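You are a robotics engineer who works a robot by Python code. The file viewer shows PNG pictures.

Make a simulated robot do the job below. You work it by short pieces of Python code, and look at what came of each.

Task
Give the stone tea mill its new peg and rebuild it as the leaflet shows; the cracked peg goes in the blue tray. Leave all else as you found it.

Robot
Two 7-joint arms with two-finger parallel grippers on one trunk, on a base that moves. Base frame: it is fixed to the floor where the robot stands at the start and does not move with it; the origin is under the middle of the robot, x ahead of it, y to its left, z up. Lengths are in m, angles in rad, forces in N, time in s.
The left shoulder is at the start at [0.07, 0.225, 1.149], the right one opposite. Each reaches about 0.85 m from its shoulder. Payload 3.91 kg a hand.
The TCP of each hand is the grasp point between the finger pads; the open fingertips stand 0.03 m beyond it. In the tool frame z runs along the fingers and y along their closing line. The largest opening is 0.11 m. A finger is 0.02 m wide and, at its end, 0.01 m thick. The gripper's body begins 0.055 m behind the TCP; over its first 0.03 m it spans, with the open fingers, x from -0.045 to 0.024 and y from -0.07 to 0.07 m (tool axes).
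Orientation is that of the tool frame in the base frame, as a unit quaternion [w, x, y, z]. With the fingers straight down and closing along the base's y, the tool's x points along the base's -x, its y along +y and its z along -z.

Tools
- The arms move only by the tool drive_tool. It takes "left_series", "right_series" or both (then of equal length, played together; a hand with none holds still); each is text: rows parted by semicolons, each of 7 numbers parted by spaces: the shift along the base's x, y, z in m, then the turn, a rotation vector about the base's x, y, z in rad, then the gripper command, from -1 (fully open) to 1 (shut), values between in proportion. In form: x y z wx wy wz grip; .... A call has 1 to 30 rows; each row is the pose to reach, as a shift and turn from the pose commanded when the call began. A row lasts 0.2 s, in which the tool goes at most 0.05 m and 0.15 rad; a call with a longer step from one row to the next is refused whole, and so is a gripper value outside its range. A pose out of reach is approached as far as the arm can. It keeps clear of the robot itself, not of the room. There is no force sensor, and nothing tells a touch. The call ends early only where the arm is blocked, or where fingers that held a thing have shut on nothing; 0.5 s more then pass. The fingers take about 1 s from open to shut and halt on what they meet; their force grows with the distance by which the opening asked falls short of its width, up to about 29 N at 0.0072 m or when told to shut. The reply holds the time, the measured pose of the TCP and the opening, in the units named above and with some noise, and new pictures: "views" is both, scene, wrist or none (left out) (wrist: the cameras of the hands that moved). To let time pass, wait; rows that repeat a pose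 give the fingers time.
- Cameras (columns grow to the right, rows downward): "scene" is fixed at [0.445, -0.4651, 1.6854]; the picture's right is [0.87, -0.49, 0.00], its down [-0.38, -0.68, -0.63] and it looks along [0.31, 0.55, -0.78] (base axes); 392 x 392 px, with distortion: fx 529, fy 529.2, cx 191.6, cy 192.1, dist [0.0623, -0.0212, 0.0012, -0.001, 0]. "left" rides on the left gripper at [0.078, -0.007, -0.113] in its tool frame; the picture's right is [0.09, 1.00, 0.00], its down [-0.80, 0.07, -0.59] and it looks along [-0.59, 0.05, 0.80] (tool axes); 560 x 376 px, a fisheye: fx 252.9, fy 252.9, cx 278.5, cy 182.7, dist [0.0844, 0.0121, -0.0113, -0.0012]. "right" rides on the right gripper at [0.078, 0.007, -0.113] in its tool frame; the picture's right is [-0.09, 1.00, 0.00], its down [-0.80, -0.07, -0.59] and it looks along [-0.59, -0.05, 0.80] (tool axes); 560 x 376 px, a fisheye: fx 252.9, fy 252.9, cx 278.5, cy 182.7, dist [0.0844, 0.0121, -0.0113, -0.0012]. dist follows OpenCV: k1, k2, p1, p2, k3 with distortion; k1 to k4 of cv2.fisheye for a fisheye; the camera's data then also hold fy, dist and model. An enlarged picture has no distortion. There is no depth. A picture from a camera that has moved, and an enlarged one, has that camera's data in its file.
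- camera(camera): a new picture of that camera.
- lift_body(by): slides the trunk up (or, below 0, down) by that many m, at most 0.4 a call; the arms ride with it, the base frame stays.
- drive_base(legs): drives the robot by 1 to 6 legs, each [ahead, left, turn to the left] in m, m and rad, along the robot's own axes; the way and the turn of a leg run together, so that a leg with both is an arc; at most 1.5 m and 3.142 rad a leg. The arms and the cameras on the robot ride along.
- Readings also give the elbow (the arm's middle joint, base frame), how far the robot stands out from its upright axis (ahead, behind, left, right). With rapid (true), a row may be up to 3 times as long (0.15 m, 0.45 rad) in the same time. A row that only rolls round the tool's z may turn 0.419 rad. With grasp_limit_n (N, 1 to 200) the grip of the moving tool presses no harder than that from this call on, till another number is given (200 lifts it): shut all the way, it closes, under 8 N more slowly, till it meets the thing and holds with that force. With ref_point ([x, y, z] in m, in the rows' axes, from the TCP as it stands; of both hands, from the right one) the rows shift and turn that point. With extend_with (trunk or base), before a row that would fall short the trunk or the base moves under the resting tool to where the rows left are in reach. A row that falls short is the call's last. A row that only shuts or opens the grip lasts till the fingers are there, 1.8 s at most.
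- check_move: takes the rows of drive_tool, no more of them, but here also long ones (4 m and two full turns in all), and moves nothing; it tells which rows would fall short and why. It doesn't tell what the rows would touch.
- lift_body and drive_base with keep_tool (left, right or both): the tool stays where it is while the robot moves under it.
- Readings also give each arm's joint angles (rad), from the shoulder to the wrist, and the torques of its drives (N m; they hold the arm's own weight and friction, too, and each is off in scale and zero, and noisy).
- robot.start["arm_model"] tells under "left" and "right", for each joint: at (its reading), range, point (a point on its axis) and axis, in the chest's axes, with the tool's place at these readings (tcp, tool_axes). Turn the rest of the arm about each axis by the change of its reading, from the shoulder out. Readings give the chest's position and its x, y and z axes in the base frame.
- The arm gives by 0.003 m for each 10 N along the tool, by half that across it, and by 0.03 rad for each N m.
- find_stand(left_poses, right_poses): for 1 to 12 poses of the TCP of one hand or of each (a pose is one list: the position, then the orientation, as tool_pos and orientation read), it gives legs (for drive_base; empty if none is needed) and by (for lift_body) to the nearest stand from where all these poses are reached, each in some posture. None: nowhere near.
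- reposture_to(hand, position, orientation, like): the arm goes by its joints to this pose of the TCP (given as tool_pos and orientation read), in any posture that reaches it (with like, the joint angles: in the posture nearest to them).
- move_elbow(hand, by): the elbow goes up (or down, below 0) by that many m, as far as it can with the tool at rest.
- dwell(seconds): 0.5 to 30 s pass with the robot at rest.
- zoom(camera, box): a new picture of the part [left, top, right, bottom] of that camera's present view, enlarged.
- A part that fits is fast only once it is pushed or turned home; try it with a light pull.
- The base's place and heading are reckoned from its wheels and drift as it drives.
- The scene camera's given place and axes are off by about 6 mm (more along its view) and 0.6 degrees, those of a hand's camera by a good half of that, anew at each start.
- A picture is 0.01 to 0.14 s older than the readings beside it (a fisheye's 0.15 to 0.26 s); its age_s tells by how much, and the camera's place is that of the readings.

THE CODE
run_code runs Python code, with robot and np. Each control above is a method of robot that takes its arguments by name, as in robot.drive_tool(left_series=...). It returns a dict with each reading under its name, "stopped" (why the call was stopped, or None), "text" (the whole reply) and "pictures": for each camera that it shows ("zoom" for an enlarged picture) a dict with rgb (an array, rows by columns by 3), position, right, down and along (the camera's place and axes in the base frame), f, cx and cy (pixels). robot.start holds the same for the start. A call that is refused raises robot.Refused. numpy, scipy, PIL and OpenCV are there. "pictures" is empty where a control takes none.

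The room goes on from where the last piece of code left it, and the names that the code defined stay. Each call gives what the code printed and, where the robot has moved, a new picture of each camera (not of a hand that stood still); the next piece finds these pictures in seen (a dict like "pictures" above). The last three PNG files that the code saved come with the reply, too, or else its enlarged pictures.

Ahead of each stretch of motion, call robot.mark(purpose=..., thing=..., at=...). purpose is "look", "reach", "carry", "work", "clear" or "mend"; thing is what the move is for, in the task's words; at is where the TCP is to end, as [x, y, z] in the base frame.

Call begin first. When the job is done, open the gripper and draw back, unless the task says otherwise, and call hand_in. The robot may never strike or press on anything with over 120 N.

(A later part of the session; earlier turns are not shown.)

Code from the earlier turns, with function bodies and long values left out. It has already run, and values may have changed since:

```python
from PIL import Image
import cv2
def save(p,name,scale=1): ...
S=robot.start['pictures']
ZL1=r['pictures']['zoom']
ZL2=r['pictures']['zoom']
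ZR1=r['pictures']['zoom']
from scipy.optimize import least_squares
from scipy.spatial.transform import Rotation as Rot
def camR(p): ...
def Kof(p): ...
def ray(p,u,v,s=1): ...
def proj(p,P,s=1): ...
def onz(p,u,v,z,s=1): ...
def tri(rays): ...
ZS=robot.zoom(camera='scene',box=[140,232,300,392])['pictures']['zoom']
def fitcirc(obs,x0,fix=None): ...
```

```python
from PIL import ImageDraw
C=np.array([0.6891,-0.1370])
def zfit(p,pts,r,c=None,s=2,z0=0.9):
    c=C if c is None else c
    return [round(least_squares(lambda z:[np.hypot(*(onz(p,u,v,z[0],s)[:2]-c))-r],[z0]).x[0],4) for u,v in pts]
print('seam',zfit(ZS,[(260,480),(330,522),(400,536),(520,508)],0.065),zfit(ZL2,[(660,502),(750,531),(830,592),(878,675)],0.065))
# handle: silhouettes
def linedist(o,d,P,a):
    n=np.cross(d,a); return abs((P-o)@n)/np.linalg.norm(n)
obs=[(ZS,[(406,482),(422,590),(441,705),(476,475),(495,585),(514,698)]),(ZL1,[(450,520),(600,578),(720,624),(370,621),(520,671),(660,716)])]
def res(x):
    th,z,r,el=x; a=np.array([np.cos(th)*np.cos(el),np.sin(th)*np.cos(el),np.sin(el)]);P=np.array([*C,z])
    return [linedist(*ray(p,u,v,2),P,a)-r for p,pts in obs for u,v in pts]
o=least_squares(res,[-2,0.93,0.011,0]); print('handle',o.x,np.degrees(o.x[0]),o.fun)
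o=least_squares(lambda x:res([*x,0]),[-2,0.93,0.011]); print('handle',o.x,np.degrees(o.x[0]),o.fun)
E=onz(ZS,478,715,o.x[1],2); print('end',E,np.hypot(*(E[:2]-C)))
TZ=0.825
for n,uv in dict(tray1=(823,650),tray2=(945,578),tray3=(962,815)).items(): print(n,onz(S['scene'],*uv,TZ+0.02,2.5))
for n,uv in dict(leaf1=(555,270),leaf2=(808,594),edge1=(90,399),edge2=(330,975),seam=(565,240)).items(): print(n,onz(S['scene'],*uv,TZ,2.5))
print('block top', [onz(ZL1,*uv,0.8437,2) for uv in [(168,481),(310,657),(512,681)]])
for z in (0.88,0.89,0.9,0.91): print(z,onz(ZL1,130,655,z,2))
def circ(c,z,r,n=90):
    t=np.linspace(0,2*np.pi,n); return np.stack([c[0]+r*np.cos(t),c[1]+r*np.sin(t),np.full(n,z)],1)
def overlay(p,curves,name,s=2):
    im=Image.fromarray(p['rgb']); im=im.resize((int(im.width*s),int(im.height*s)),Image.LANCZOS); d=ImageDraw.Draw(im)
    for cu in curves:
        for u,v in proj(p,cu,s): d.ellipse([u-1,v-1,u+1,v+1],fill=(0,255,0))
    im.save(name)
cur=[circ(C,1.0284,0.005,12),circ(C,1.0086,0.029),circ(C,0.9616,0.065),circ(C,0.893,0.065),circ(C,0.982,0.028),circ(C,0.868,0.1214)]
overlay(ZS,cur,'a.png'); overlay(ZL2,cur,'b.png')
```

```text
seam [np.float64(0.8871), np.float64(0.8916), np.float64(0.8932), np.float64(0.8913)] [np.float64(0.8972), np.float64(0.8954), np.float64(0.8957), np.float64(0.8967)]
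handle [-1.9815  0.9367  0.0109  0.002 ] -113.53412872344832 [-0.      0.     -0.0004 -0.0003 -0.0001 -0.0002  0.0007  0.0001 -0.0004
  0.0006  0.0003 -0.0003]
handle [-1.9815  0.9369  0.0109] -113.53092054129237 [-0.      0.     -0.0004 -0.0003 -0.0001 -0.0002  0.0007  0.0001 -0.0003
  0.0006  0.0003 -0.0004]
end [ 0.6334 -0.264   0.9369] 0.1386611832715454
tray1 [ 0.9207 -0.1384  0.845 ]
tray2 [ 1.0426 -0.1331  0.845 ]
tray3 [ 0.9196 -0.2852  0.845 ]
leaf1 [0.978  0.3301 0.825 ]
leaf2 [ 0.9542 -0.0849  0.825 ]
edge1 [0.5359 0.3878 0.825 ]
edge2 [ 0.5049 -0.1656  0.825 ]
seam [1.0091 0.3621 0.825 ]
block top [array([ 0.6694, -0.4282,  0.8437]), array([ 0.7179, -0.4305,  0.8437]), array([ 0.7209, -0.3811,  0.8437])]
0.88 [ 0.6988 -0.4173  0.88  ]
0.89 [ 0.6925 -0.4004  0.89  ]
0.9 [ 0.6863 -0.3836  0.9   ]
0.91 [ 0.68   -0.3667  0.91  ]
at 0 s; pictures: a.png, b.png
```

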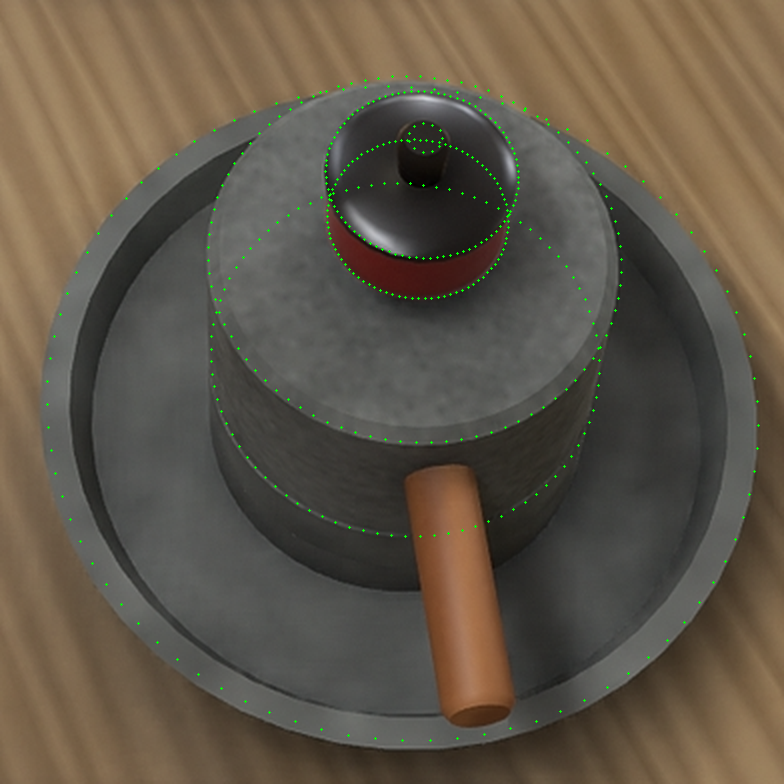

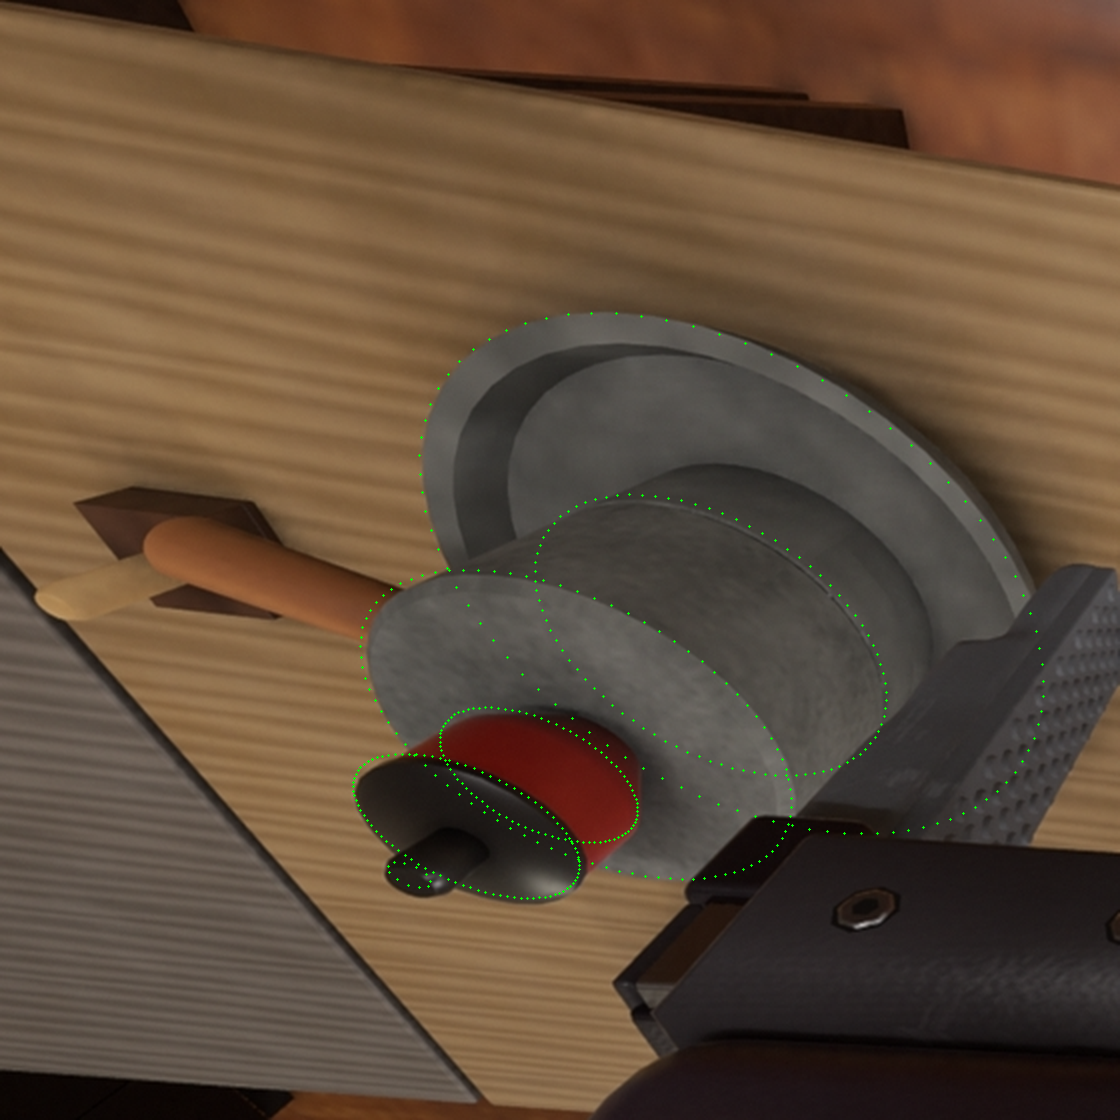

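```python
AM=robot.start['arm_model']
def fk(h,q):
    m=AM[h]; R=np.eye(3); t=np.zeros(3); pts=[];axs=[]
    for i in range(7):
        a=np.array(m['axis'][i]);a=a/np.linalg.norm(a);p=np.array(m['point'][i])
        pts.append(R@p+t);axs.append(R@a)
        Ri=Rot.from_rotvec(a*(q[i]-m['at'][i])).as_matrix()
        t=R@(p-Ri@p)+t; R=R@Ri
    return R@np.array(m['tcp'])+t, R@np.array(m['tool_axes']).T, np.array(pts),np.array(axs)
def ori(camdeg,tilt=0):
    # tool x (camera side) toward azimuth camdeg; tilt>0: fingers lean away from the camera side
    a=np.radians(camdeg);t=np.radians(tilt);u=np.array([np.cos(a),np.sin(a),0]);up=np.array([0,0,1.])
    z=-up*np.cos(t)-u*np.sin(t); x=u*np.cos(t)-up*np.sin(t)
    return np.stack([x,np.cross(z,x),z],1)
def quat(R): q=Rot.from_matrix(R).as_quat(); return [float(q[3]),*map(float,q[:3])]
def Rq(q): return Rot.from_quat([*q[1:],q[0]]).as_matrix()
def ik(h,P,R,chest,q0=None):
    rg=np.array(AM[h]['range']);mid=rg.mean(1);half=(rg[:,1]-rg[:,0])/2
    q0=np.clip(AM[h]['at'] if q0 is None else q0,rg[:,0]+1e-3,rg[:,1]-1e-3)
    def res(q):
        p,r,_,_=fk(h,q); return np.r_[(p+chest-P)*100,Rot.from_matrix(r@R.T).as_rotvec()*30,0.15*((q-mid)/half)**3,0.03*(q-q0)]
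    o=least_squares(res,q0,bounds=(rg[:,0],rg[:,1]),max_nfev=60)
    return o.x,np.linalg.norm(o.fun[:3])/100,np.min(np.minimum(o.x-rg[:,0],rg[:,1]-o.x))
print('legs',[onz(S['right'],*uv,0,2.5) for uv in [(585,180),(997,180)]],'base front',[onz(S['right'],850,6,z,2.5) for z in (0.05,0.25)])
hd=np.array([np.cos(-1.9815),np.sin(-1.9815),0]);C3=np.array([*C,0]);PK=np.array([0.64,0.10,0]);Z=np.array([0,0,1.])
LP=[(C3+Z*1.08,ori(130)),(C3+Z*1.0,ori(130)),(np.array([0.79,0.07,0.885]),ori(130)),(C3-hd*0.057+Z*0.96,ori(66.5,30)),(C3-hd*0.057+Z*1.02,ori(66.5,30)),(PK-hd*0.057+Z*0.89,ori(66.5,30))]
RP=[(C3+Z*1.08,ori(225)),(np.array([0.58,-0.33,0.87]),ori(225)),(C3+hd*0.085+Z*0.945,ori(246.5)),(C3+hd*0.085+Z*1.0,ori(246.5)),(PK+hd*0.085+Z*0.875,ori(246.5)),(C3+Z*0.93,ori(215)),(np.array([0.96,-0.21,0.875]),ori(180,45)),(np.array([0.695,-0.405,0.89]),ori(215))]
print(robot.find_stand(left_poses=[[*map(float,p),*quat(r)] for p,r in LP],right_poses=[[*map(float,p),*quat(r)] for p,r in RP])['text'])
for ch in ([0.2,-0.05,1.15],[0.24,-0.05,1.15],[0.24,-0.05,1.27]):
    print(ch)
    for h,PP in (('left',LP),('right',RP)):
        q=None
        for p,r in PP:
            q,e,m=ik(h,p,r,np.array(ch),q); print(' ',h,p,q.round(2),round(e,4),round(m,2),'elbow',(fk(h,q)[2][3]+ch).round(2))
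```

```text
legs [array([ 0.5308, -0.4629,  0.    ]), array([0.5779, 0.3514, 0.    ])] base front [array([0.2525, 0.0379, 0.05  ]), array([ 0.2601, -0.0067,  0.25  ])]
legs: [[0.225, -0.075, 0.0]]
by: 0.0
[0.2, -0.05, 1.15]
  left [ 0.6891 -0.137   1.08  ] [ 2.39 -0.24 -2.18  1.18 -1.12  1.04  2.11] 0.0 0.16 elbow [0.47 0.09 1.35]
  left [ 0.6891 -0.137   1.    ] [ 2.2  -0.19 -2.1   1.25 -1.14  0.78  2.15] 0.0 0.21 elbow [0.51 0.1  1.31]
  left [0.79  0.07  0.885] [ 1.88  0.21 -2.2   1.16 -1.17  0.49  1.65] 0.0 0.3 elbow [0.55 0.22 1.23]
  left [ 0.7119 -0.0847  0.96  ] [ 1.88  0.29 -1.92  1.37 -0.96  0.73  0.87] 0.0 0.51 elbow [0.55 0.24 1.23]
  left [ 0.7119 -0.0847  1.02  ] [ 2.01  0.28 -1.94  1.37 -0.97  0.85  0.92] 0.0 0.49 elbow [0.53 0.24 1.27]
  left [0.6628 0.1523 0.89  ] [ 1.84  0.92 -2.03  1.67 -1.12  0.63  0.4 ] 0.0 0.34 elbow [0.46 0.4  1.19]
  right [ 0.6891 -0.137   1.08  ] [-0.93  2.57  1.32  1.75 -1.47  0.53  1.95] 0.0334 0.0 elbow [ 0.48 -0.42  1.3 ]
  right [ 0.58 -0.33  0.87] [-0.72  2.24  0.45  2.18 -0.99  0.19  1.83] 0.0 0.33 elbow [ 0.41 -0.5   1.28]
  right [ 0.6552 -0.2149  0.945 ] [-0.89  2.57  0.88  1.91 -1.12  0.44  1.65] 0.0 0.0 elbow [ 0.47 -0.42  1.31]
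  right [ 0.6552 -0.2149  1.    ] [-0.78  2.57  0.92  1.89 -1.21  0.56  1.61] 0.0 0.0 elbow [ 0.46 -0.42  1.33]
  right [0.6061 0.0221 0.875 ] [-1.15  2.57  1.16  2.14 -0.96  0.17  1.99] 0.1143 0.0 elbow [ 0.51 -0.42  1.25]
  right [ 0.6891 -0.137   0.93  ] [-1.15  2.57  1.19  1.82 -1.25  0.29  2.2 ] 0.031 0.0 elbow [ 0.51 -0.42  1.25]
  right [ 0.96  -0.21   0.875] [-1.15  2.57  0.73  1.51 -0.41 -0.23  2.48] 0.086 0.0 elbow [ 0.51 -0.43  1.24]
  right [ 0.695 -0.405  0.89 ] [-0.85  2.36  0.47  1.67 -0.98  0.44  1.7 ] 0.0 0.2 elbow [ 0.44 -0.48  1.28]
[0.24, -0.05, 1.15]
  left [ 0.6891 -0.137   1.08  ] [ 2.43 -0.16 -2.06  1.36 -1.14  0.95  2.22] 0.0 0.25 elbow [0.5  0.11 1.37]
  left [ 0.6891 -0.137   1.    ] [ 2.23 -0.12 -2.02  1.43 -1.13  0.72  2.27] 0.0 0.28 elbow [0.54 0.12 1.32]
  left [0.79  0.07  0.885] [ 1.92  0.32 -2.16  1.4  -1.15  0.41  1.77] 0.0 0.31 elbow [0.58 0.25 1.24]
  left [ 0.7119 -0.0847  0.96  ] [ 1.88  0.38 -1.87  1.57 -0.95  0.64  0.96] 0.0 0.52 elbow [0.58 0.27 1.23]
  left [ 0.7119 -0.0847  1.02  ] [ 2.01  0.38 -1.87  1.56 -0.97  0.76  1.01] 0.0 0.5 elbow [0.57 0.27 1.27]
  left [0.6628 0.1523 0.89  ] [ 1.83  1.04 -1.98  1.84 -1.15  0.56  0.44] 0.0 0.32 elbow [0.47 0.43 1.19]
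  right [ 0.6891 -0.137   1.08  ] [-0.88  2.57  1.32  1.85 -1.47  0.58  2.05] 0.023 0.0 elbow [ 0.51 -0.42  1.31]
  right [ 0.58 -0.33  0.87] [-0.62  2.17  0.37  2.32 -1.01  0.14  1.86] 0.0 0.19 elbow [ 0.42 -0.52  1.28]
  right [ 0.6552 -0.2149  0.945 ] [-0.81  2.52  0.85  2.08 -1.09  0.42  1.75] 0.0 0.05 elbow [ 0.5  -0.44  1.32]
  right [ 0.6552 -0.2149  1.    ] [-0.67  2.53  0.87  2.07 -1.14  0.57  1.73] 0.0 0.04 elbow [ 0.47 -0.44  1.34]
  right [0.6061 0.0221 0.875 ] [-1.15  2.57  1.18  2.22 -0.97  0.16  2.06] 0.1099 0.0 elbow [ 0.55 -0.42  1.25]
  right [ 0.6891 -0.137   0.93  ] [-1.15  2.57  1.22  1.92 -1.28  0.28  2.29] 0.0199 0.0 elbow [ 0.55 -0.42  1.25]
  right [ 0.96  -0.21   0.875] [-1.15  2.57  0.73  1.58 -0.45 -0.28  2.52] 0.061 0.0 elbow [ 0.55 -0.43  1.24]
  right [ 0.695 -0.405  0.89 ] [-0.73  2.28  0.39  1.84 -0.99  0.37  1.73] 0.0 0.29 elbow [ 0.45 -0.5   1.29]
[0.24, -0.05, 1.27]
  left [ 0.6891 -0.137   1.08  ] [ 2.12 -0.12 -2.01  1.44 -1.14  0.61  2.27] 0.0 0.28 elbow [0.56 0.12 1.42]
  left [ 0.6891 -0.137   1.    ] [ 1.9  -0.13 -2.01  1.4  -1.15  0.4   2.24] 0.0 0.28 elbow [0.59 0.12 1.36]
  left [0.79  0.07  0.885] [ 1.58  0.31 -2.04  1.22 -1.13  0.16  1.64] 0.0 0.33 elbow [0.6  0.25 1.26]
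  left [ 0.7119 -0.0847  0.96  ] [ 1.58  0.36 -1.84  1.46 -0.95  0.42  0.79] 0.0 0.52 elbow [0.59 0.26 1.27]
  left [ 0.7119 -0.0847  1.02  ] [ 1.72  0.38 -1.84  1.53 -0.96  0.52  0.88] 0.0 0.5 elbow [0.59 0.27 1.31]
  left [0.6628 0.1523 0.89  ] [ 1.42  0.97 -1.84  1.66 -1.04  0.38  0.29] 0.0 0.42 elbow [0.49 0.41 1.24]
  right [ 0.6891 -0.137   1.08  ] [-1.15  2.57  1.31  1.9  -1.38  0.32  2.1 ] 0.0171 0.0 elbow [ 0.55 -0.42  1.37]
  right [ 0.58 -0.33  0.87] [-1.08  2.28  0.38  2.13 -0.72 -0.11  1.81] 0.0 0.07 elbow [ 0.49 -0.5   1.35]
  right [ 0.6552 -0.2149  0.945 ] [-1.12  2.57  0.79  2.   -0.95  0.14  1.73] 0.0 0.0 elbow [ 0.55 -0.43  1.37]
  right [ 0.6552 -0.2149  1.    ] [-0.98  2.53  0.82  2.05 -1.02  0.26  1.75] 0.0 0.03 elbow [ 0.52 -0.43  1.4 ]
  right [0.6061 0.0221 0.875 ] [-1.15  2.57  0.88  2.22 -0.71  0.    1.94] 0.1564 0.0 elbow [ 0.55 -0.42  1.37]
  right [ 0.6891 -0.137   0.93  ] [-1.15  2.57  0.86  1.98 -0.9   0.13  2.29] 0.0504 0.0 elbow [ 0.55 -0.42  1.37]
  right [ 0.96  -0.21   0.875] [-1.15  2.57  0.52  1.65 -0.23 -0.31  2.53] 0.1318 0.0 elbow [ 0.55 -0.43  1.36]
  right [ 0.695 -0.405  0.89 ] [-1.08  2.34  0.39  1.72 -0.73  0.23  1.77] 0.0 0.07 elbow [ 0.5  -0.48  1.36]
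at 0 s; pictures: scene
```

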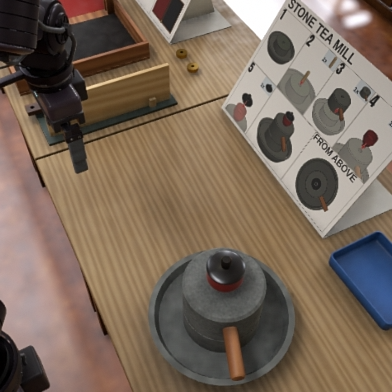

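```python
for ch in ([0.22,-0.05,1.15],[0.24,-0.05,1.15]):
    print(ch); q=np.array([2.3,0.3,-2.2,1.5,-1.2,0.8,2.0])
    for p,r in RP:
        q,e,m=ik('right',p,r,np.array(ch),q); print(' ',p,q.round(2),round(e,4),round(m,2),'elbow',(fk('right',q)[2][3]+ch).round(2))
# leaflet plane and tray detail
ZT=robot.zoom(camera='scene',box=[292,228,392,328])['pictures']['zoom']; save(ZT,'a.png',2)
```

```text
[0.22, -0.05, 1.15]
  [ 0.6891 -0.137   1.08  ] [ 2.49  0.3  -2.19  1.69 -1.2   0.83  2.05] 0.0 0.27 elbow [ 0.47 -0.35  1.38]
  [ 0.58 -0.33  0.87] [ 2.02  1.19 -2.15  2.22 -1.35  0.04  1.77] 0.0 0.11 elbow [ 0.4  -0.55  1.2 ]
  [ 0.6552 -0.2149  0.945 ] [ 2.21  0.65 -2.17  1.99 -1.21  0.39  1.67] 0.0 0.26 elbow [ 0.49 -0.44  1.29]
  [ 0.6552 -0.2149  1.    ] [ 2.38  0.62 -2.2   1.97 -1.23  0.54  1.66] 0.0 0.24 elbow [ 0.47 -0.44  1.33]
  [0.6061 0.0221 0.875 ] [ 1.94 -0.04 -1.98  1.7  -1.1   0.32  2.15] 0.0 0.36 elbow [ 0.57 -0.24  1.25]
  [ 0.6891 -0.137   0.93  ] [ 2.09  0.38 -2.11  1.76 -1.16  0.42  2.3 ] 0.0 0.31 elbow [ 0.54 -0.37  1.29]
  [ 0.96  -0.21   0.875] [ 1.38  0.5  -1.54  1.15 -0.73 -0.53  1.97] 0.0 0.73 elbow [ 0.55 -0.4   1.1 ]
  [ 0.695 -0.405  0.89 ] [ 2.03  1.04 -2.19  1.69 -1.33  0.2   1.57] 0.0 0.13 elbow [ 0.44 -0.52  1.21]
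[0.24, -0.05, 1.15]
  [ 0.6891 -0.137   1.08  ] [ 2.51  0.34 -2.16  1.77 -1.2   0.82  2.1 ] 0.0 0.27 elbow [ 0.48 -0.36  1.38]
  [ 0.58 -0.33  0.87] [ 2.01  1.25 -2.13  2.29 -1.38  0.02  1.78] 0.0 0.09 elbow [ 0.41 -0.55  1.19]
  [ 0.6552 -0.2149  0.945 ] [ 2.22  0.68 -2.15  2.06 -1.21  0.37  1.71] 0.0 0.25 elbow [ 0.5  -0.45  1.29]
  [ 0.6552 -0.2149  1.    ] [ 2.4   0.66 -2.18  2.05 -1.23  0.54  1.7 ] 0.0 0.23 elbow [ 0.48 -0.44  1.33]
  [0.6061 0.0221 0.875 ] [ 1.95 -0.04 -1.96  1.76 -1.1   0.3   2.21] 0.0 0.36 elbow [ 0.59 -0.24  1.25]
  [ 0.6891 -0.137   0.93  ] [ 2.11  0.41 -2.09  1.85 -1.16  0.4   2.35] 0.0 0.31 elbow [ 0.55 -0.38  1.29]
  [ 0.96  -0.21   0.875] [ 1.37  0.56 -1.52  1.26 -0.75 -0.58  2.  ] 0.0001 0.71 elbow [ 0.57 -0.42  1.1 ]
  [ 0.695 -0.405  0.89 ] [ 2.04  1.1  -2.18  1.78 -1.36  0.17  1.59] 0.0 0.11 elbow [ 0.44 -0.53  1.21]
at 0 s; pictures: a.png
```

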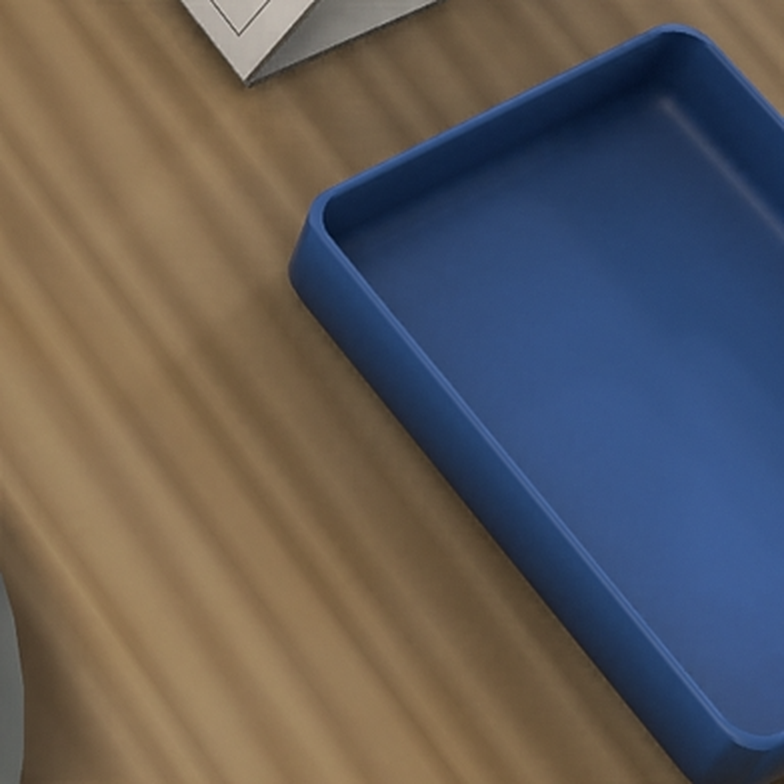

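```python
BOX_TOP=[192,235,257,300]; BOX_MILL=[165,225,290,350]
REF_TOP=robot.zoom(camera='scene',box=BOX_TOP)['pictures']['zoom']
REF_MILL=robot.zoom(camera='scene',box=BOX_MILL)['pictures']['zoom']
robot.mark(purpose='reach',thing='stone tea mill',at=[0.597,-0.285,1.128])
last=robot.drive_base(legs=[[0.22,-0.05,0]]); print(last['text'])
save(REF_TOP,'a.png',2)
```

```text
t: 2.5
left_tool_pos: [0.7906, 0.1044, 1.0995]
left_orientation: [-0.002, -0.001, 1.0, 0.001]
left_finger_gap: 0.1099
left_joint angles: [2.339, 0.211, -2.276, 1.18, -1.463, 0.867, 2.309]
left_joint torques: [18.46, 0.42, 5.49, -6.82, -0.01, -0.15, 0.21]
left_elbow: [0.5098, 0.224, 1.346]
right_tool_pos: [0.5981, -0.2827, 1.1273]
right_orientation: [-0.002, 0.0, 1.0, 0.0]
right_finger_gap: 0.11
right_joint angles: [-0.127, 2.473, 0.651, 2.084, -1.319, 0.944, 2.59]
right_joint torques: [8.19, 3.71, 5.2, -5.85, -0.14, 0.1, 0.01]
right_elbow: [0.3389, -0.4492, 1.3889]
trunk travel left (down, up): [-0.644, 0.296]
robot x, y, heading: [0.2194, -0.0497, 0.007]
stands out: [0.623, 0.265, 0.352, 0.48]
chest position: [0.2255, -0.0498, 1.1484]
chest axes: [[1.0, 0.0032, -0.0048], [-0.0032, 1.0, 0.0007], [0.0048, -0.0007, 1.0]]
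at 2 s; pictures: scene, right, left, a.png
```

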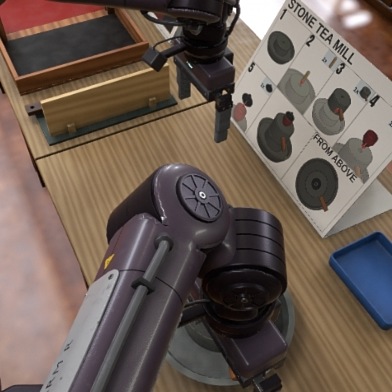

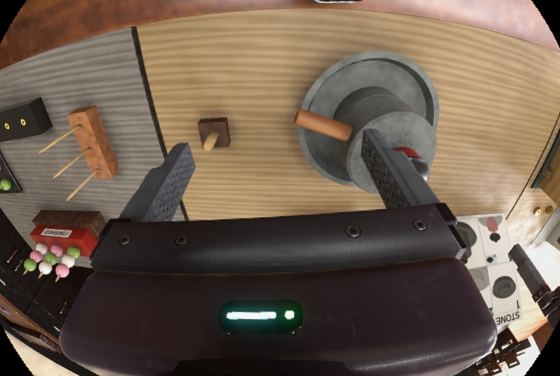

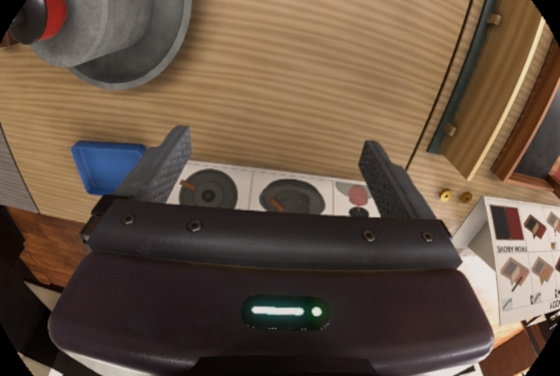

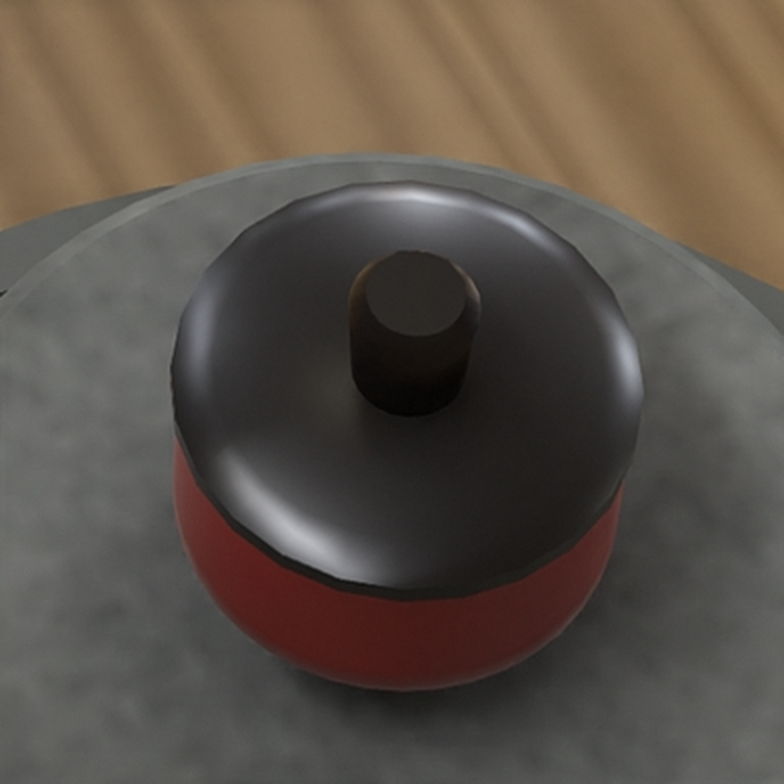

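```python
def zoom(cam,box,name=None,s=2):
    p=robot.zoom(camera=cam,box=[int(round(b)) for b in box])['pictures']['zoom']
    if name: save(p,name,s)
    return p
S1=dict(seen); ST1=last
R1a=zoom('right',[285,40,445,200],'a.png'); R1b=zoom('right',[175,95,255,175],'b.png'); L1a=zoom('left',[10,0,190,110],'c.png')
for p in (R1a,R1b,L1a): print({k:v for k,v in p.items() if k!='rgb'})
```

```text
{'position': array([ 0.5189, -0.2752,  1.2405]), 'right': array([ 0.0859,  0.9963, -0.    ]), 'down': array([ 0.8038, -0.0693,  0.5908]), 'along': array([ 0.5886, -0.0508, -0.8068]), 'f': 711.5, 'cx': -18.4, 'cy': 500.2, 'age_s': 0.222}
{'position': array([ 0.5189, -0.2752,  1.2405]), 'right': array([ 0.0859,  0.9963, -0.    ]), 'down': array([ 0.8038, -0.0693,  0.5908]), 'along': array([ 0.5886, -0.0508, -0.8068]), 'f': 1610.2, 'cx': 709.5, 'cy': 604.9, 'age_s': 0.222}
{'position': array([0.7102, 0.0965, 1.2123]), 'right': array([-0.0902,  0.996 ,  0.002 ]), 'down': array([0.8019, 0.0715, 0.5931]), 'along': array([ 0.5906,  0.0552, -0.8051]), 'f': 304.1, 'cx': 652.0, 'cy': 652.0, 'age_s': 0.238}
at 2 s; pictures: a.png, b.png, c.png
```

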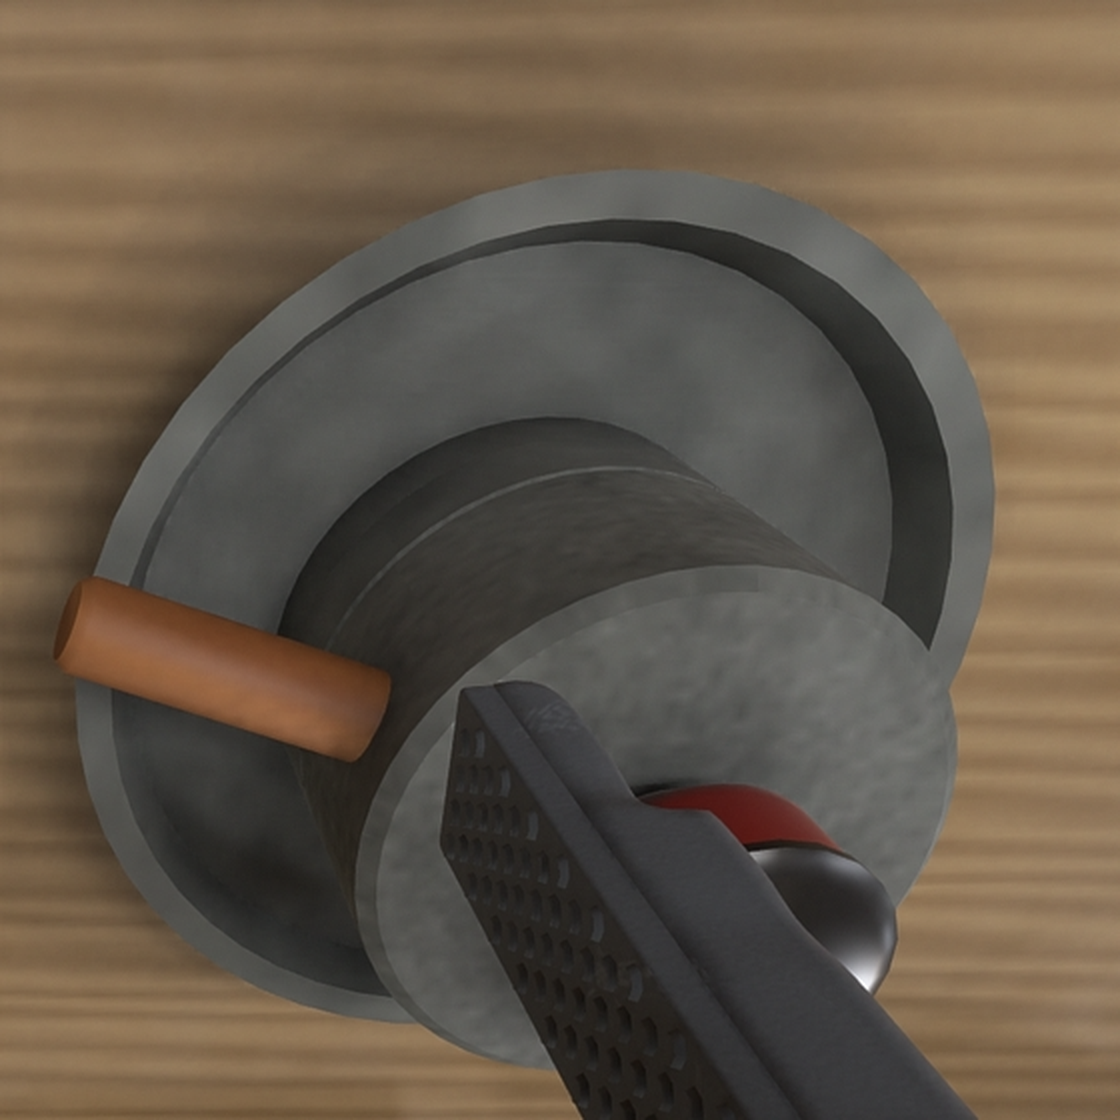

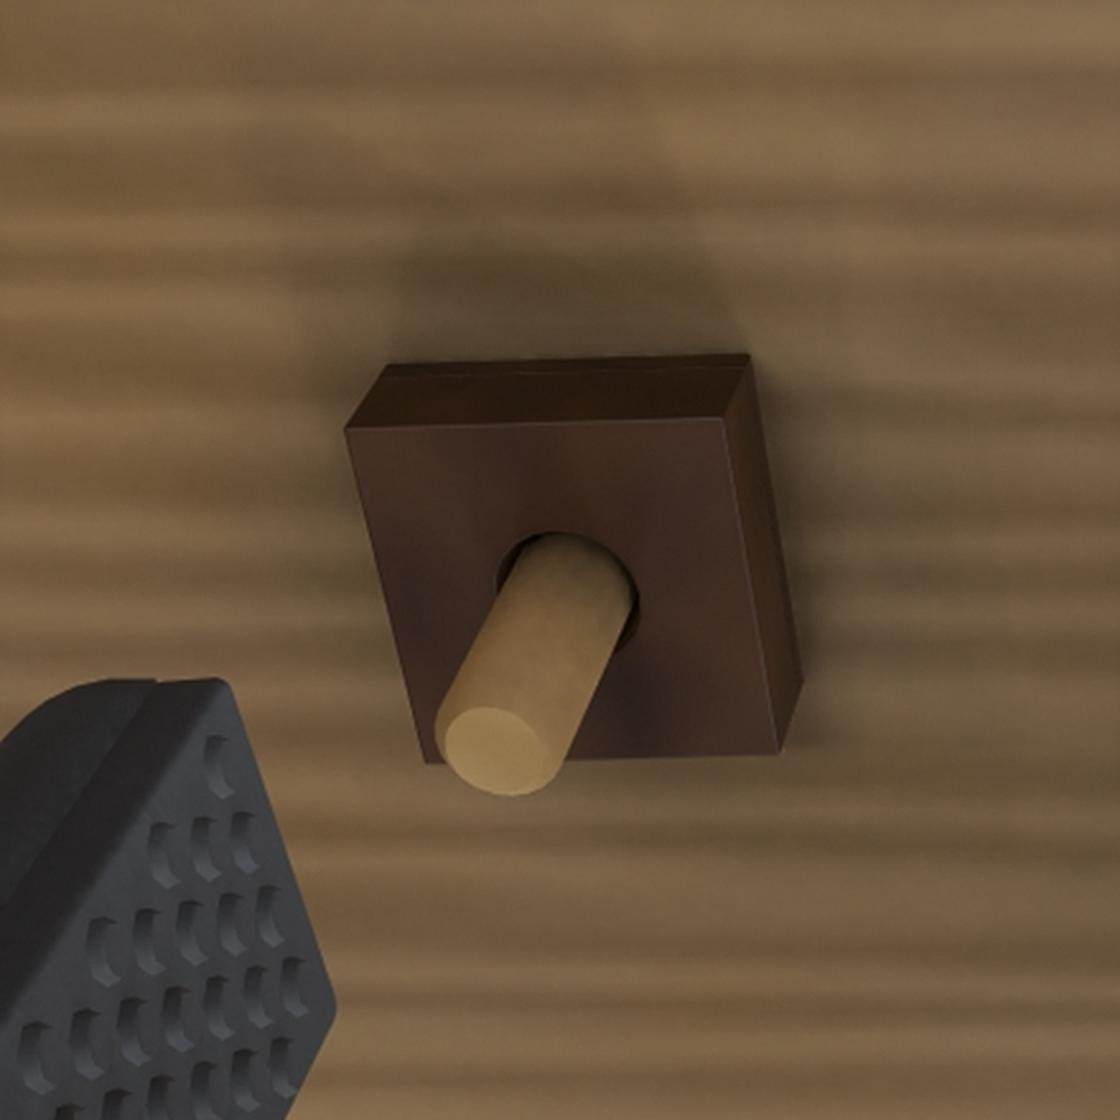

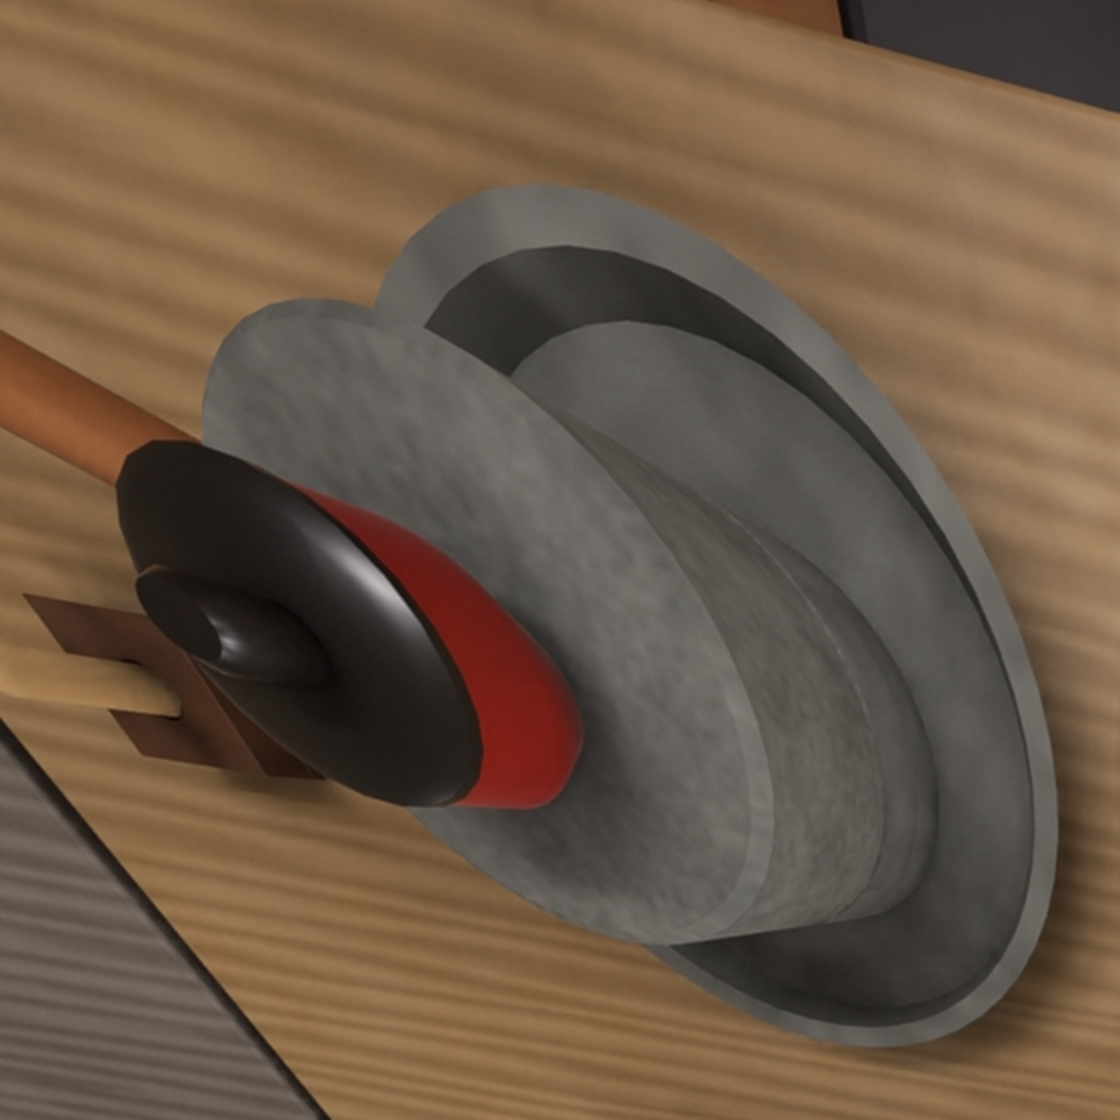

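```python
O_stone=[(R1a,[(357,880),(385,770),(530,625),(640,578),(740,565),(830,578),(900,618),(957,745),(940,840),(410,1022),(480,1058)],2),(L1a,[(310,298),(240,322),(640,510),(730,655),(773,800),(760,890),(700,938)],2)]
O_rim=[(R1a,[(77,715),(115,850),(240,973),(350,1017),(150,452),(300,289),(470,195),(640,169),(820,210),(945,330),(995,500),(975,635)],2),(L1a,[(410,238),(535,184),(700,232),(850,357),(980,545),(1045,730),(1055,880),(990,1015),(880,1047),(740,1000)],2)]
O_lid=[(R1a,[(790,841),(850,856),(885,890),(897,935),(880,982)],2),(L1a,[(118,485),(155,441),(250,464),(360,543),(440,640),(483,745),(465,797),(410,806),(320,772),(230,700)],2)]
O_seam=[(R1a,[(350,610),(410,545),(500,490),(610,468),(690,477)],2),(L1a,[(760,542),(830,632),(870,730),(885,820)],2)]
print('stone',fitcirc(O_stone,[.69,-.137,.96,.065]));print('rim',fitcirc(O_rim,[.69,-.137,.868,.12]));print('lid',fitcirc(O_lid,[.69,-.137,1.008,.03]));print('seam',fitcirc(O_seam,[.69,-.137,.894,.065],{3:0.064}))
print('knob',tri([ray(L1a,178,616,2),ray(ZL2,412,879,2)]),tri([ray(L1a,178,616,2),ray(REF_TOP,416,293,2)]))
print('block',tri([ray(R1b,346,429,2),ray(L1a,23,594,2)]),tri([ray(R1b,426,763,2),ray(L1a,140,754,2)]),tri([ray(R1b,780,753,2),ray(L1a,266,775,2)]))
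print('peg top',tri([ray(R1b,494,751,2),ray(ZL1,130,655,2)]))
chest=np.array([0.2255,-0.0498,1.149])
Ppre=np.array([0.675,-0.16,1.125]); qn,e,m=ik('right',Ppre,ori(225),chest,np.array([2.49,0.3,-2.19,1.69,-1.2,0.83,2.05])); print(qn,e,m)
q0=np.array(last['right_joint angles'])
for s in np.linspace(0,1,9):
    p,r,pts,_=fk('right',q0+(qn-q0)*s); print(p+chest,r[:,2],pts[3]+chest)
```

```text
stone (array([ 0.6931, -0.1356,  0.9613,  0.0651]), np.float64(0.0018193833321978048))
rim (array([ 0.6916, -0.1348,  0.8658,  0.1222]), np.float64(0.005410868912192085))
lid (array([ 0.6927, -0.1352,  1.0081,  0.0292]), np.float64(0.0014537624769976158))
seam (array([ 0.6918, -0.1348,  0.8945,  0.064 ]), np.float64(0.001020798462481487))
knob (array([ 0.6914, -0.1379,  1.0274]), [0.00043851827870846857, 0.00043851827870836454]) (array([ 0.6904, -0.1364,  1.0275]), [0.0011847070508188803, 0.0011847070508189891])
block (array([ 0.6719, -0.4288,  0.8415]), [0.0002808468044943336, 0.0002808468044943155]) (array([ 0.7207, -0.4314,  0.8418]), [0.00023853123326729374, 0.00023853123326706546]) (array([ 0.7235, -0.382 ,  0.8413]), [0.00036485736820006094, 0.00036485736819993734])
peg top (array([ 0.6952, -0.4046,  0.888 ]), [0.0012463176381669464, 0.001246317638167091])
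[ 2.6421  0.3339 -2.2365  1.7232 -1.2346  0.9467  1.9874] 7.016250236477669e-06 0.2315087531366431
[ 0.5938 -0.284   1.1307] [ 0.0064 -0.0018 -1.    ] [ 0.3368 -0.4504  1.3888]
[ 0.5952 -0.357   1.1552] [ 0.1553  0.2761 -0.9485] [ 0.2695 -0.5122  1.332 ]
[ 0.5998 -0.3828  1.1447] [ 0.2399  0.5522 -0.7985] [ 0.2506 -0.5545  1.2502]
[ 0.6205 -0.353   1.1272] [ 0.1941  0.7645 -0.6148] [ 0.2851 -0.5734  1.1774]
[ 0.6417 -0.2797  1.1228] [ 0.0253  0.863  -0.5047] [ 0.3564 -0.5675  1.1437]
[ 0.645  -0.1926  1.1252] [-0.1747  0.8215 -0.5428] [ 0.4337 -0.5384  1.1631]
[ 0.6364 -0.1278  1.1175] [-0.2811  0.6419 -0.7134] [ 0.4846 -0.4901  1.2289]
[ 0.6425 -0.1139  1.1045] [-0.2152  0.3522 -0.9109] [ 0.4877 -0.4279  1.3172]
[ 0.675 -0.16   1.125] [ 0. -0. -1.] [ 0.4392 -0.3573  1.3976]
at 2 s; pictures: none, as the robot has not moved
```

```python
Ppre=np.array([0.662,-0.17,1.135]); qn,e,m=ik('right',Ppre,ori(225),chest,qn)
robot.mark(purpose='reach',thing='lid of the mill',at=[0.692,-0.136,1.042])
last=robot.reposture_to(hand='right',position=[float(v) for v in Ppre],orientation=quat(ori(225)),like=[float(v) for v in qn]); print(last['text'])
```

```text
Traceback (most recent call last):
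  File "code13", line 4, in <module>
    last=robot.reposture_to(hand='right',position=[float(v) for v in Ppre],orientation=quat(ori(225)),like=[float(v) for v in qn]); print(last['text'])
Refused: it found no way there; nothing moved
at 2 s; pictures: scene
```

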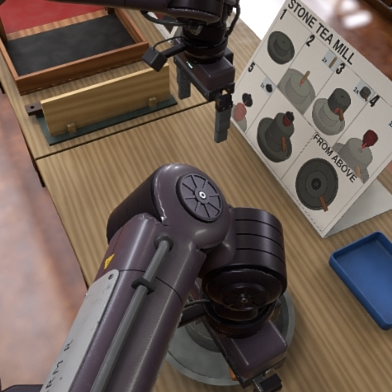

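```python
def row(dp,w,g): return ' '.join('%.5f'%v for v in [*dp,*w,g])
p0=np.array(ST1['right_tool_pos']);R0=Rq(ST1['right_orientation'])
def chk(P,R): 
    print(robot.check_move(right_series=row(np.array(P)-p0,Rot.from_matrix(R@R0.T).as_rotvec(),-1))['text'])
chk([0.692,-0.136,1.08],ori(225)); chk([0.6061,0.0221,0.875],ori(246.5)); chk([0.96,-0.21,0.875],ori(180,45))
for P,R in (([0.62,-0.25,1.14],ori(225)),([0.62,-0.30,1.14],ori(200)),([0.66,-0.22,1.17],ori(225,10))):
    qq,e,m=ik('right',np.array(P),R,chest,qn); print(P,qq,e,m)
    for s in np.linspace(0,1,7):
        p,r,pts,_=fk('right',q0+(qq-q0)*s); print('   ',p+chest,r[:,2],pts[3]+chest)
```

```text
right hand would fall short: row 1 (row 1: joint 2, 5 at its end (1 is at the shoulder); short by 0.078 m and 0.332 rad; another posture of the arm reaches the last pose; with extend_with the robot looks for a place from which the rows are in reach)
right hand would fall short: row 1 (row 1: joint 2, 5 at its end (1 is at the shoulder); short by 0.212 m and 0.611 rad; another posture of the arm reaches the last pose; with extend_with the robot looks for a place from which the rows are in reach)
right hand would fall short: row 1 (row 1: joint 1, 2 at its end (1 is at the shoulder); short by 0.11 m and 0.192 rad; another posture of the arm reaches the last pose; with extend_with the robot looks for a place from which the rows are in reach)
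[0.62, -0.25, 1.14] [ 2.8517  0.5983 -2.3358  1.9545 -1.3709  0.9409  1.8246] 1.6007419752238143e-05 0.09516622461598145
    [ 0.5938 -0.284   1.1307] [ 0.0064 -0.0018 -1.    ] [ 0.3368 -0.4504  1.3888]
    [ 0.5822 -0.3744  1.1534] [ 0.1848  0.3131 -0.9316] [ 0.2478 -0.5217  1.3147]
    [ 0.5861 -0.375   1.131 ] [ 0.2252  0.6284 -0.7446] [ 0.2455 -0.5645  1.2129]
    [ 0.6054 -0.3009  1.1201] [ 0.0583  0.7925 -0.6071] [ 0.3188 -0.5734  1.1576]
    [ 0.6054 -0.2145  1.1208] [-0.1561  0.713  -0.6837] [ 0.4052 -0.5495  1.1888]
    [ 0.6025 -0.1862  1.1135] [-0.1824  0.4087 -0.8943] [ 0.4353 -0.4991  1.2873]
    [ 0.62 -0.25  1.14] [ 0. -0. -1.] [ 0.3766 -0.4309  1.3914]
[0.62, -0.3, 1.14] [ 2.9168  0.6669 -2.4591  1.9437 -1.4339  0.9124  2.0906] 2.0424318144840133e-05 0.03215419919109386
    [ 0.5938 -0.284   1.1307] [ 0.0064 -0.0018 -1.    ] [ 0.3368 -0.4504  1.3888]
    [ 0.5801 -0.3808  1.1519] [ 0.1834  0.2977 -0.9369] [ 0.2451 -0.5199  1.3165]
    [ 0.5819 -0.3861  1.1242] [ 0.2268  0.6078 -0.761 ] [ 0.2394 -0.5629  1.2154]
    [ 0.6025 -0.3167  1.107 ] [ 0.0685  0.7726 -0.6312] [ 0.309  -0.5741  1.1592]
    [ 0.6075 -0.2384  1.1044] [-0.1368  0.6946 -0.7063] [ 0.3922 -0.5546  1.1881]
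    [ 0.6094 -0.223   1.1018] [-0.1628  0.3939 -0.9047] [ 0.42   -0.5105  1.2833]
    [ 0.62 -0.3   1.14] [ 0. -0. -1.] [ 0.3596 -0.4495  1.3839]
[0.66, -0.22, 1.17] [ 2.77    0.628  -2.2098  1.8378 -1.3272  0.8737  1.8723] 1.158812607578467e-05 0.13885790738337223
    [ 0.5938 -0.284   1.1307] [ 0.0064 -0.0018 -1.    ] [ 0.3368 -0.4504  1.3888]
    [ 0.5892 -0.3757  1.1605] [ 0.2102  0.3062 -0.9285] [ 0.2494 -0.5206  1.3167]
    [ 0.5978 -0.3868  1.1437] [ 0.2833  0.6108 -0.7394] [ 0.2447 -0.5635  1.2168]
    [ 0.626  -0.321   1.1347] [ 0.1566  0.7926 -0.5893] [ 0.3141 -0.5738  1.1587]
    [ 0.6383 -0.2293  1.1417] [-0.0382  0.7663 -0.6413] [ 0.4011 -0.552   1.1827]
    [ 0.6405 -0.1805  1.1433] [-0.0723  0.5201 -0.8511] [ 0.439  -0.5037  1.2752]
    [ 0.66 -0.22  1.17] [ 0.1228  0.1228 -0.9848] [ 0.3929 -0.4371  1.3807]
at 2 s; pictures: scene
```

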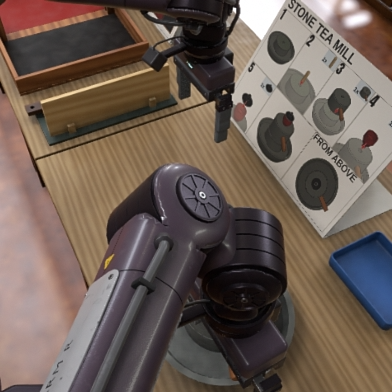

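```python
for P,R in (([0.66,-0.21,1.17],ori(225,10)),([0.64,-0.25,1.16],ori(215,10)),([0.62,-0.30,1.16],ori(200,10)),([0.64,-0.35,1.17],ori(200,20))):
    qq,e,m=ik('right',np.array(P),R,chest,qn)
    try:
        last=robot.reposture_to(hand='right',position=P,orientation=quat(R),like=[float(v) for v in qq]); print(P,last['text']); break
    except robot.Refused as ex: print(P,ex)
```

```text
[0.66, -0.21, 1.17] it found no way there; nothing moved
[0.64, -0.25, 1.16] it found no way there; nothing moved
[0.62, -0.3, 1.16] t: 4.2
left_tool_pos: [0.7885, 0.1031, 1.1011]
left_orientation: [-0.001, -0.001, 1.0, 0.001]
left_finger_gap: 0.1099
left_joint angles: [2.34, 0.211, -2.276, 1.178, -1.463, 0.869, 2.309]
left_joint torques: [17.58, -0.47, 5.13, -7.16, 0.06, -0.07, 0.17]
left_elbow: [0.5126, 0.2252, 1.3446]
right_tool_pos: [0.6203, -0.2998, 1.1615]
right_orientation: [0.086, -0.172, 0.981, 0.013]
right_finger_gap: 0.11
right_joint angles: [0.03, 2.456, 0.525, 2.056, -1.204, 0.909, 2.222]
right_joint torques: [6.86, 5.3, 5.14, -6.28, 0.11, -0.05, 0.0]
right_elbow: [0.3007, -0.4606, 1.3859]
trunk travel left (down, up): [-0.644, 0.296]
robot x, y, heading: [0.2194, -0.0497, 0.007]
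stands out: [0.622, 0.265, 0.352, 0.487]
chest position: [0.2242, -0.05, 1.1479]
chest axes: [[1.0, 0.0032, -0.0037], [-0.0031, 1.0, 0.0007], [0.0037, -0.0007, 1.0]]
at 4 s; pictures: scene, right
```

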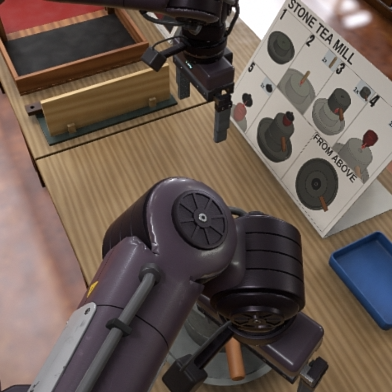

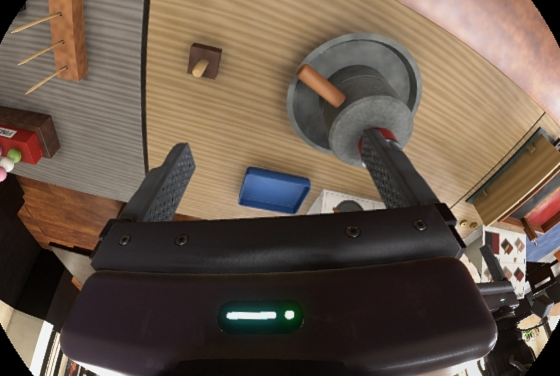

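```python
R2a=zoom('right',[275,20,435,180]); R2t=zoom('right',[230,150,320,230],'a.png'); R2b=zoom('right',[170,25,240,95])
q0=np.array(last['right_joint angles']); rg=np.array(AM['right']['range'])
pa,Ra,_,_=fk('right',q0)
def pathstats(q):
    pb,Rb,_,_=fk('right',q); w=Rot.from_matrix(Rb@Ra.T).as_rotvec(); dev=[];zs=[];off=[]
    for s in np.linspace(0,1,9):
        p,r,_,_=fk('right',q0+(q-q0)*s); dev.append(np.linalg.norm((Rot.from_matrix(r)*(Rot.from_rotvec(w*s)*Rot.from_matrix(Ra)).inv()).as_rotvec())); zs.append(p[2]+chest[2]); off.append(np.linalg.norm(p-(pa+(pb-pa)*s)))
    return pb+chest,Rb,np.array(dev),np.array(zs),np.array(off)
cands=[]
for wt in (0.5,1.5,4):
    def res(q):
        pb,Rb,dev,zs,off=pathstats(q)
        return np.r_[dev*wt,np.maximum(0,1.145-zs)*60,off*2,(pb-[0.68,-0.15,1.15])*20,Rot.from_matrix(Rb@ori(225).T).as_rotvec()*1.0,10*max(0,q[1]-1.15),2*max(0,1.0-q[0])]
    o=least_squares(res,q0+0.7*(qn-q0),bounds=(rg[:,0]+0.12,rg[:,1]-0.12),max_nfev=40)
    pb,Rb,dev,zs,off=pathstats(o.x); print(o.x.round(2),pb,Rb[:,2],Rb[:,0],'dev',dev.max().round(2),zs.min().round(3),off.max().round(3),'old branch',ik('right',pb,Rb,chest,q0))
    cands.append((o.x,pb,Rb))
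```

```text
[ 2.35  0.76 -1.72  1.9  -1.35  0.57  2.07] [ 0.677  -0.1525  1.1482] [ 0.2255  0.3057 -0.9251] [-0.6646 -0.646  -0.3755] dev 0.77 1.146 0.149 old branch (array([-0.4705,  2.4521,  1.0146,  1.9479, -1.0105,  0.7089,  2.1857]), np.float64(9.356705845312137e-06), np.float64(0.11352559295362763))
[ 0.99  1.15 -0.38  2.22 -1.05  0.27  1.84] [ 0.6751 -0.1626  1.1651] [ 0.4289  0.8054 -0.4091] [-0.3526 -0.2677 -0.8967] dev 0.19 1.143 0.108 old branch (array([-0.2478,  1.869 ,  0.5727,  2.2657, -0.3506,  0.4067,  2.0595]), np.float64(5.696318340004801e-06), np.float64(0.24759321487444552))
[ 0.76  1.16 -0.2   2.29 -0.92  0.14  1.68] [ 0.6819 -0.1645  1.1763] [ 0.5336  0.7989 -0.2776] [-0.1491 -0.2343 -0.9607] dev 0.08 1.141 0.092 old branch (array([-0.1693,  1.8009,  0.4598,  2.3249, -0.2635,  0.2491,  1.8775]), np.float64(7.472408444263191e-06), np.float64(0.18841460318653036))
at 4 s; pictures: a.png
```

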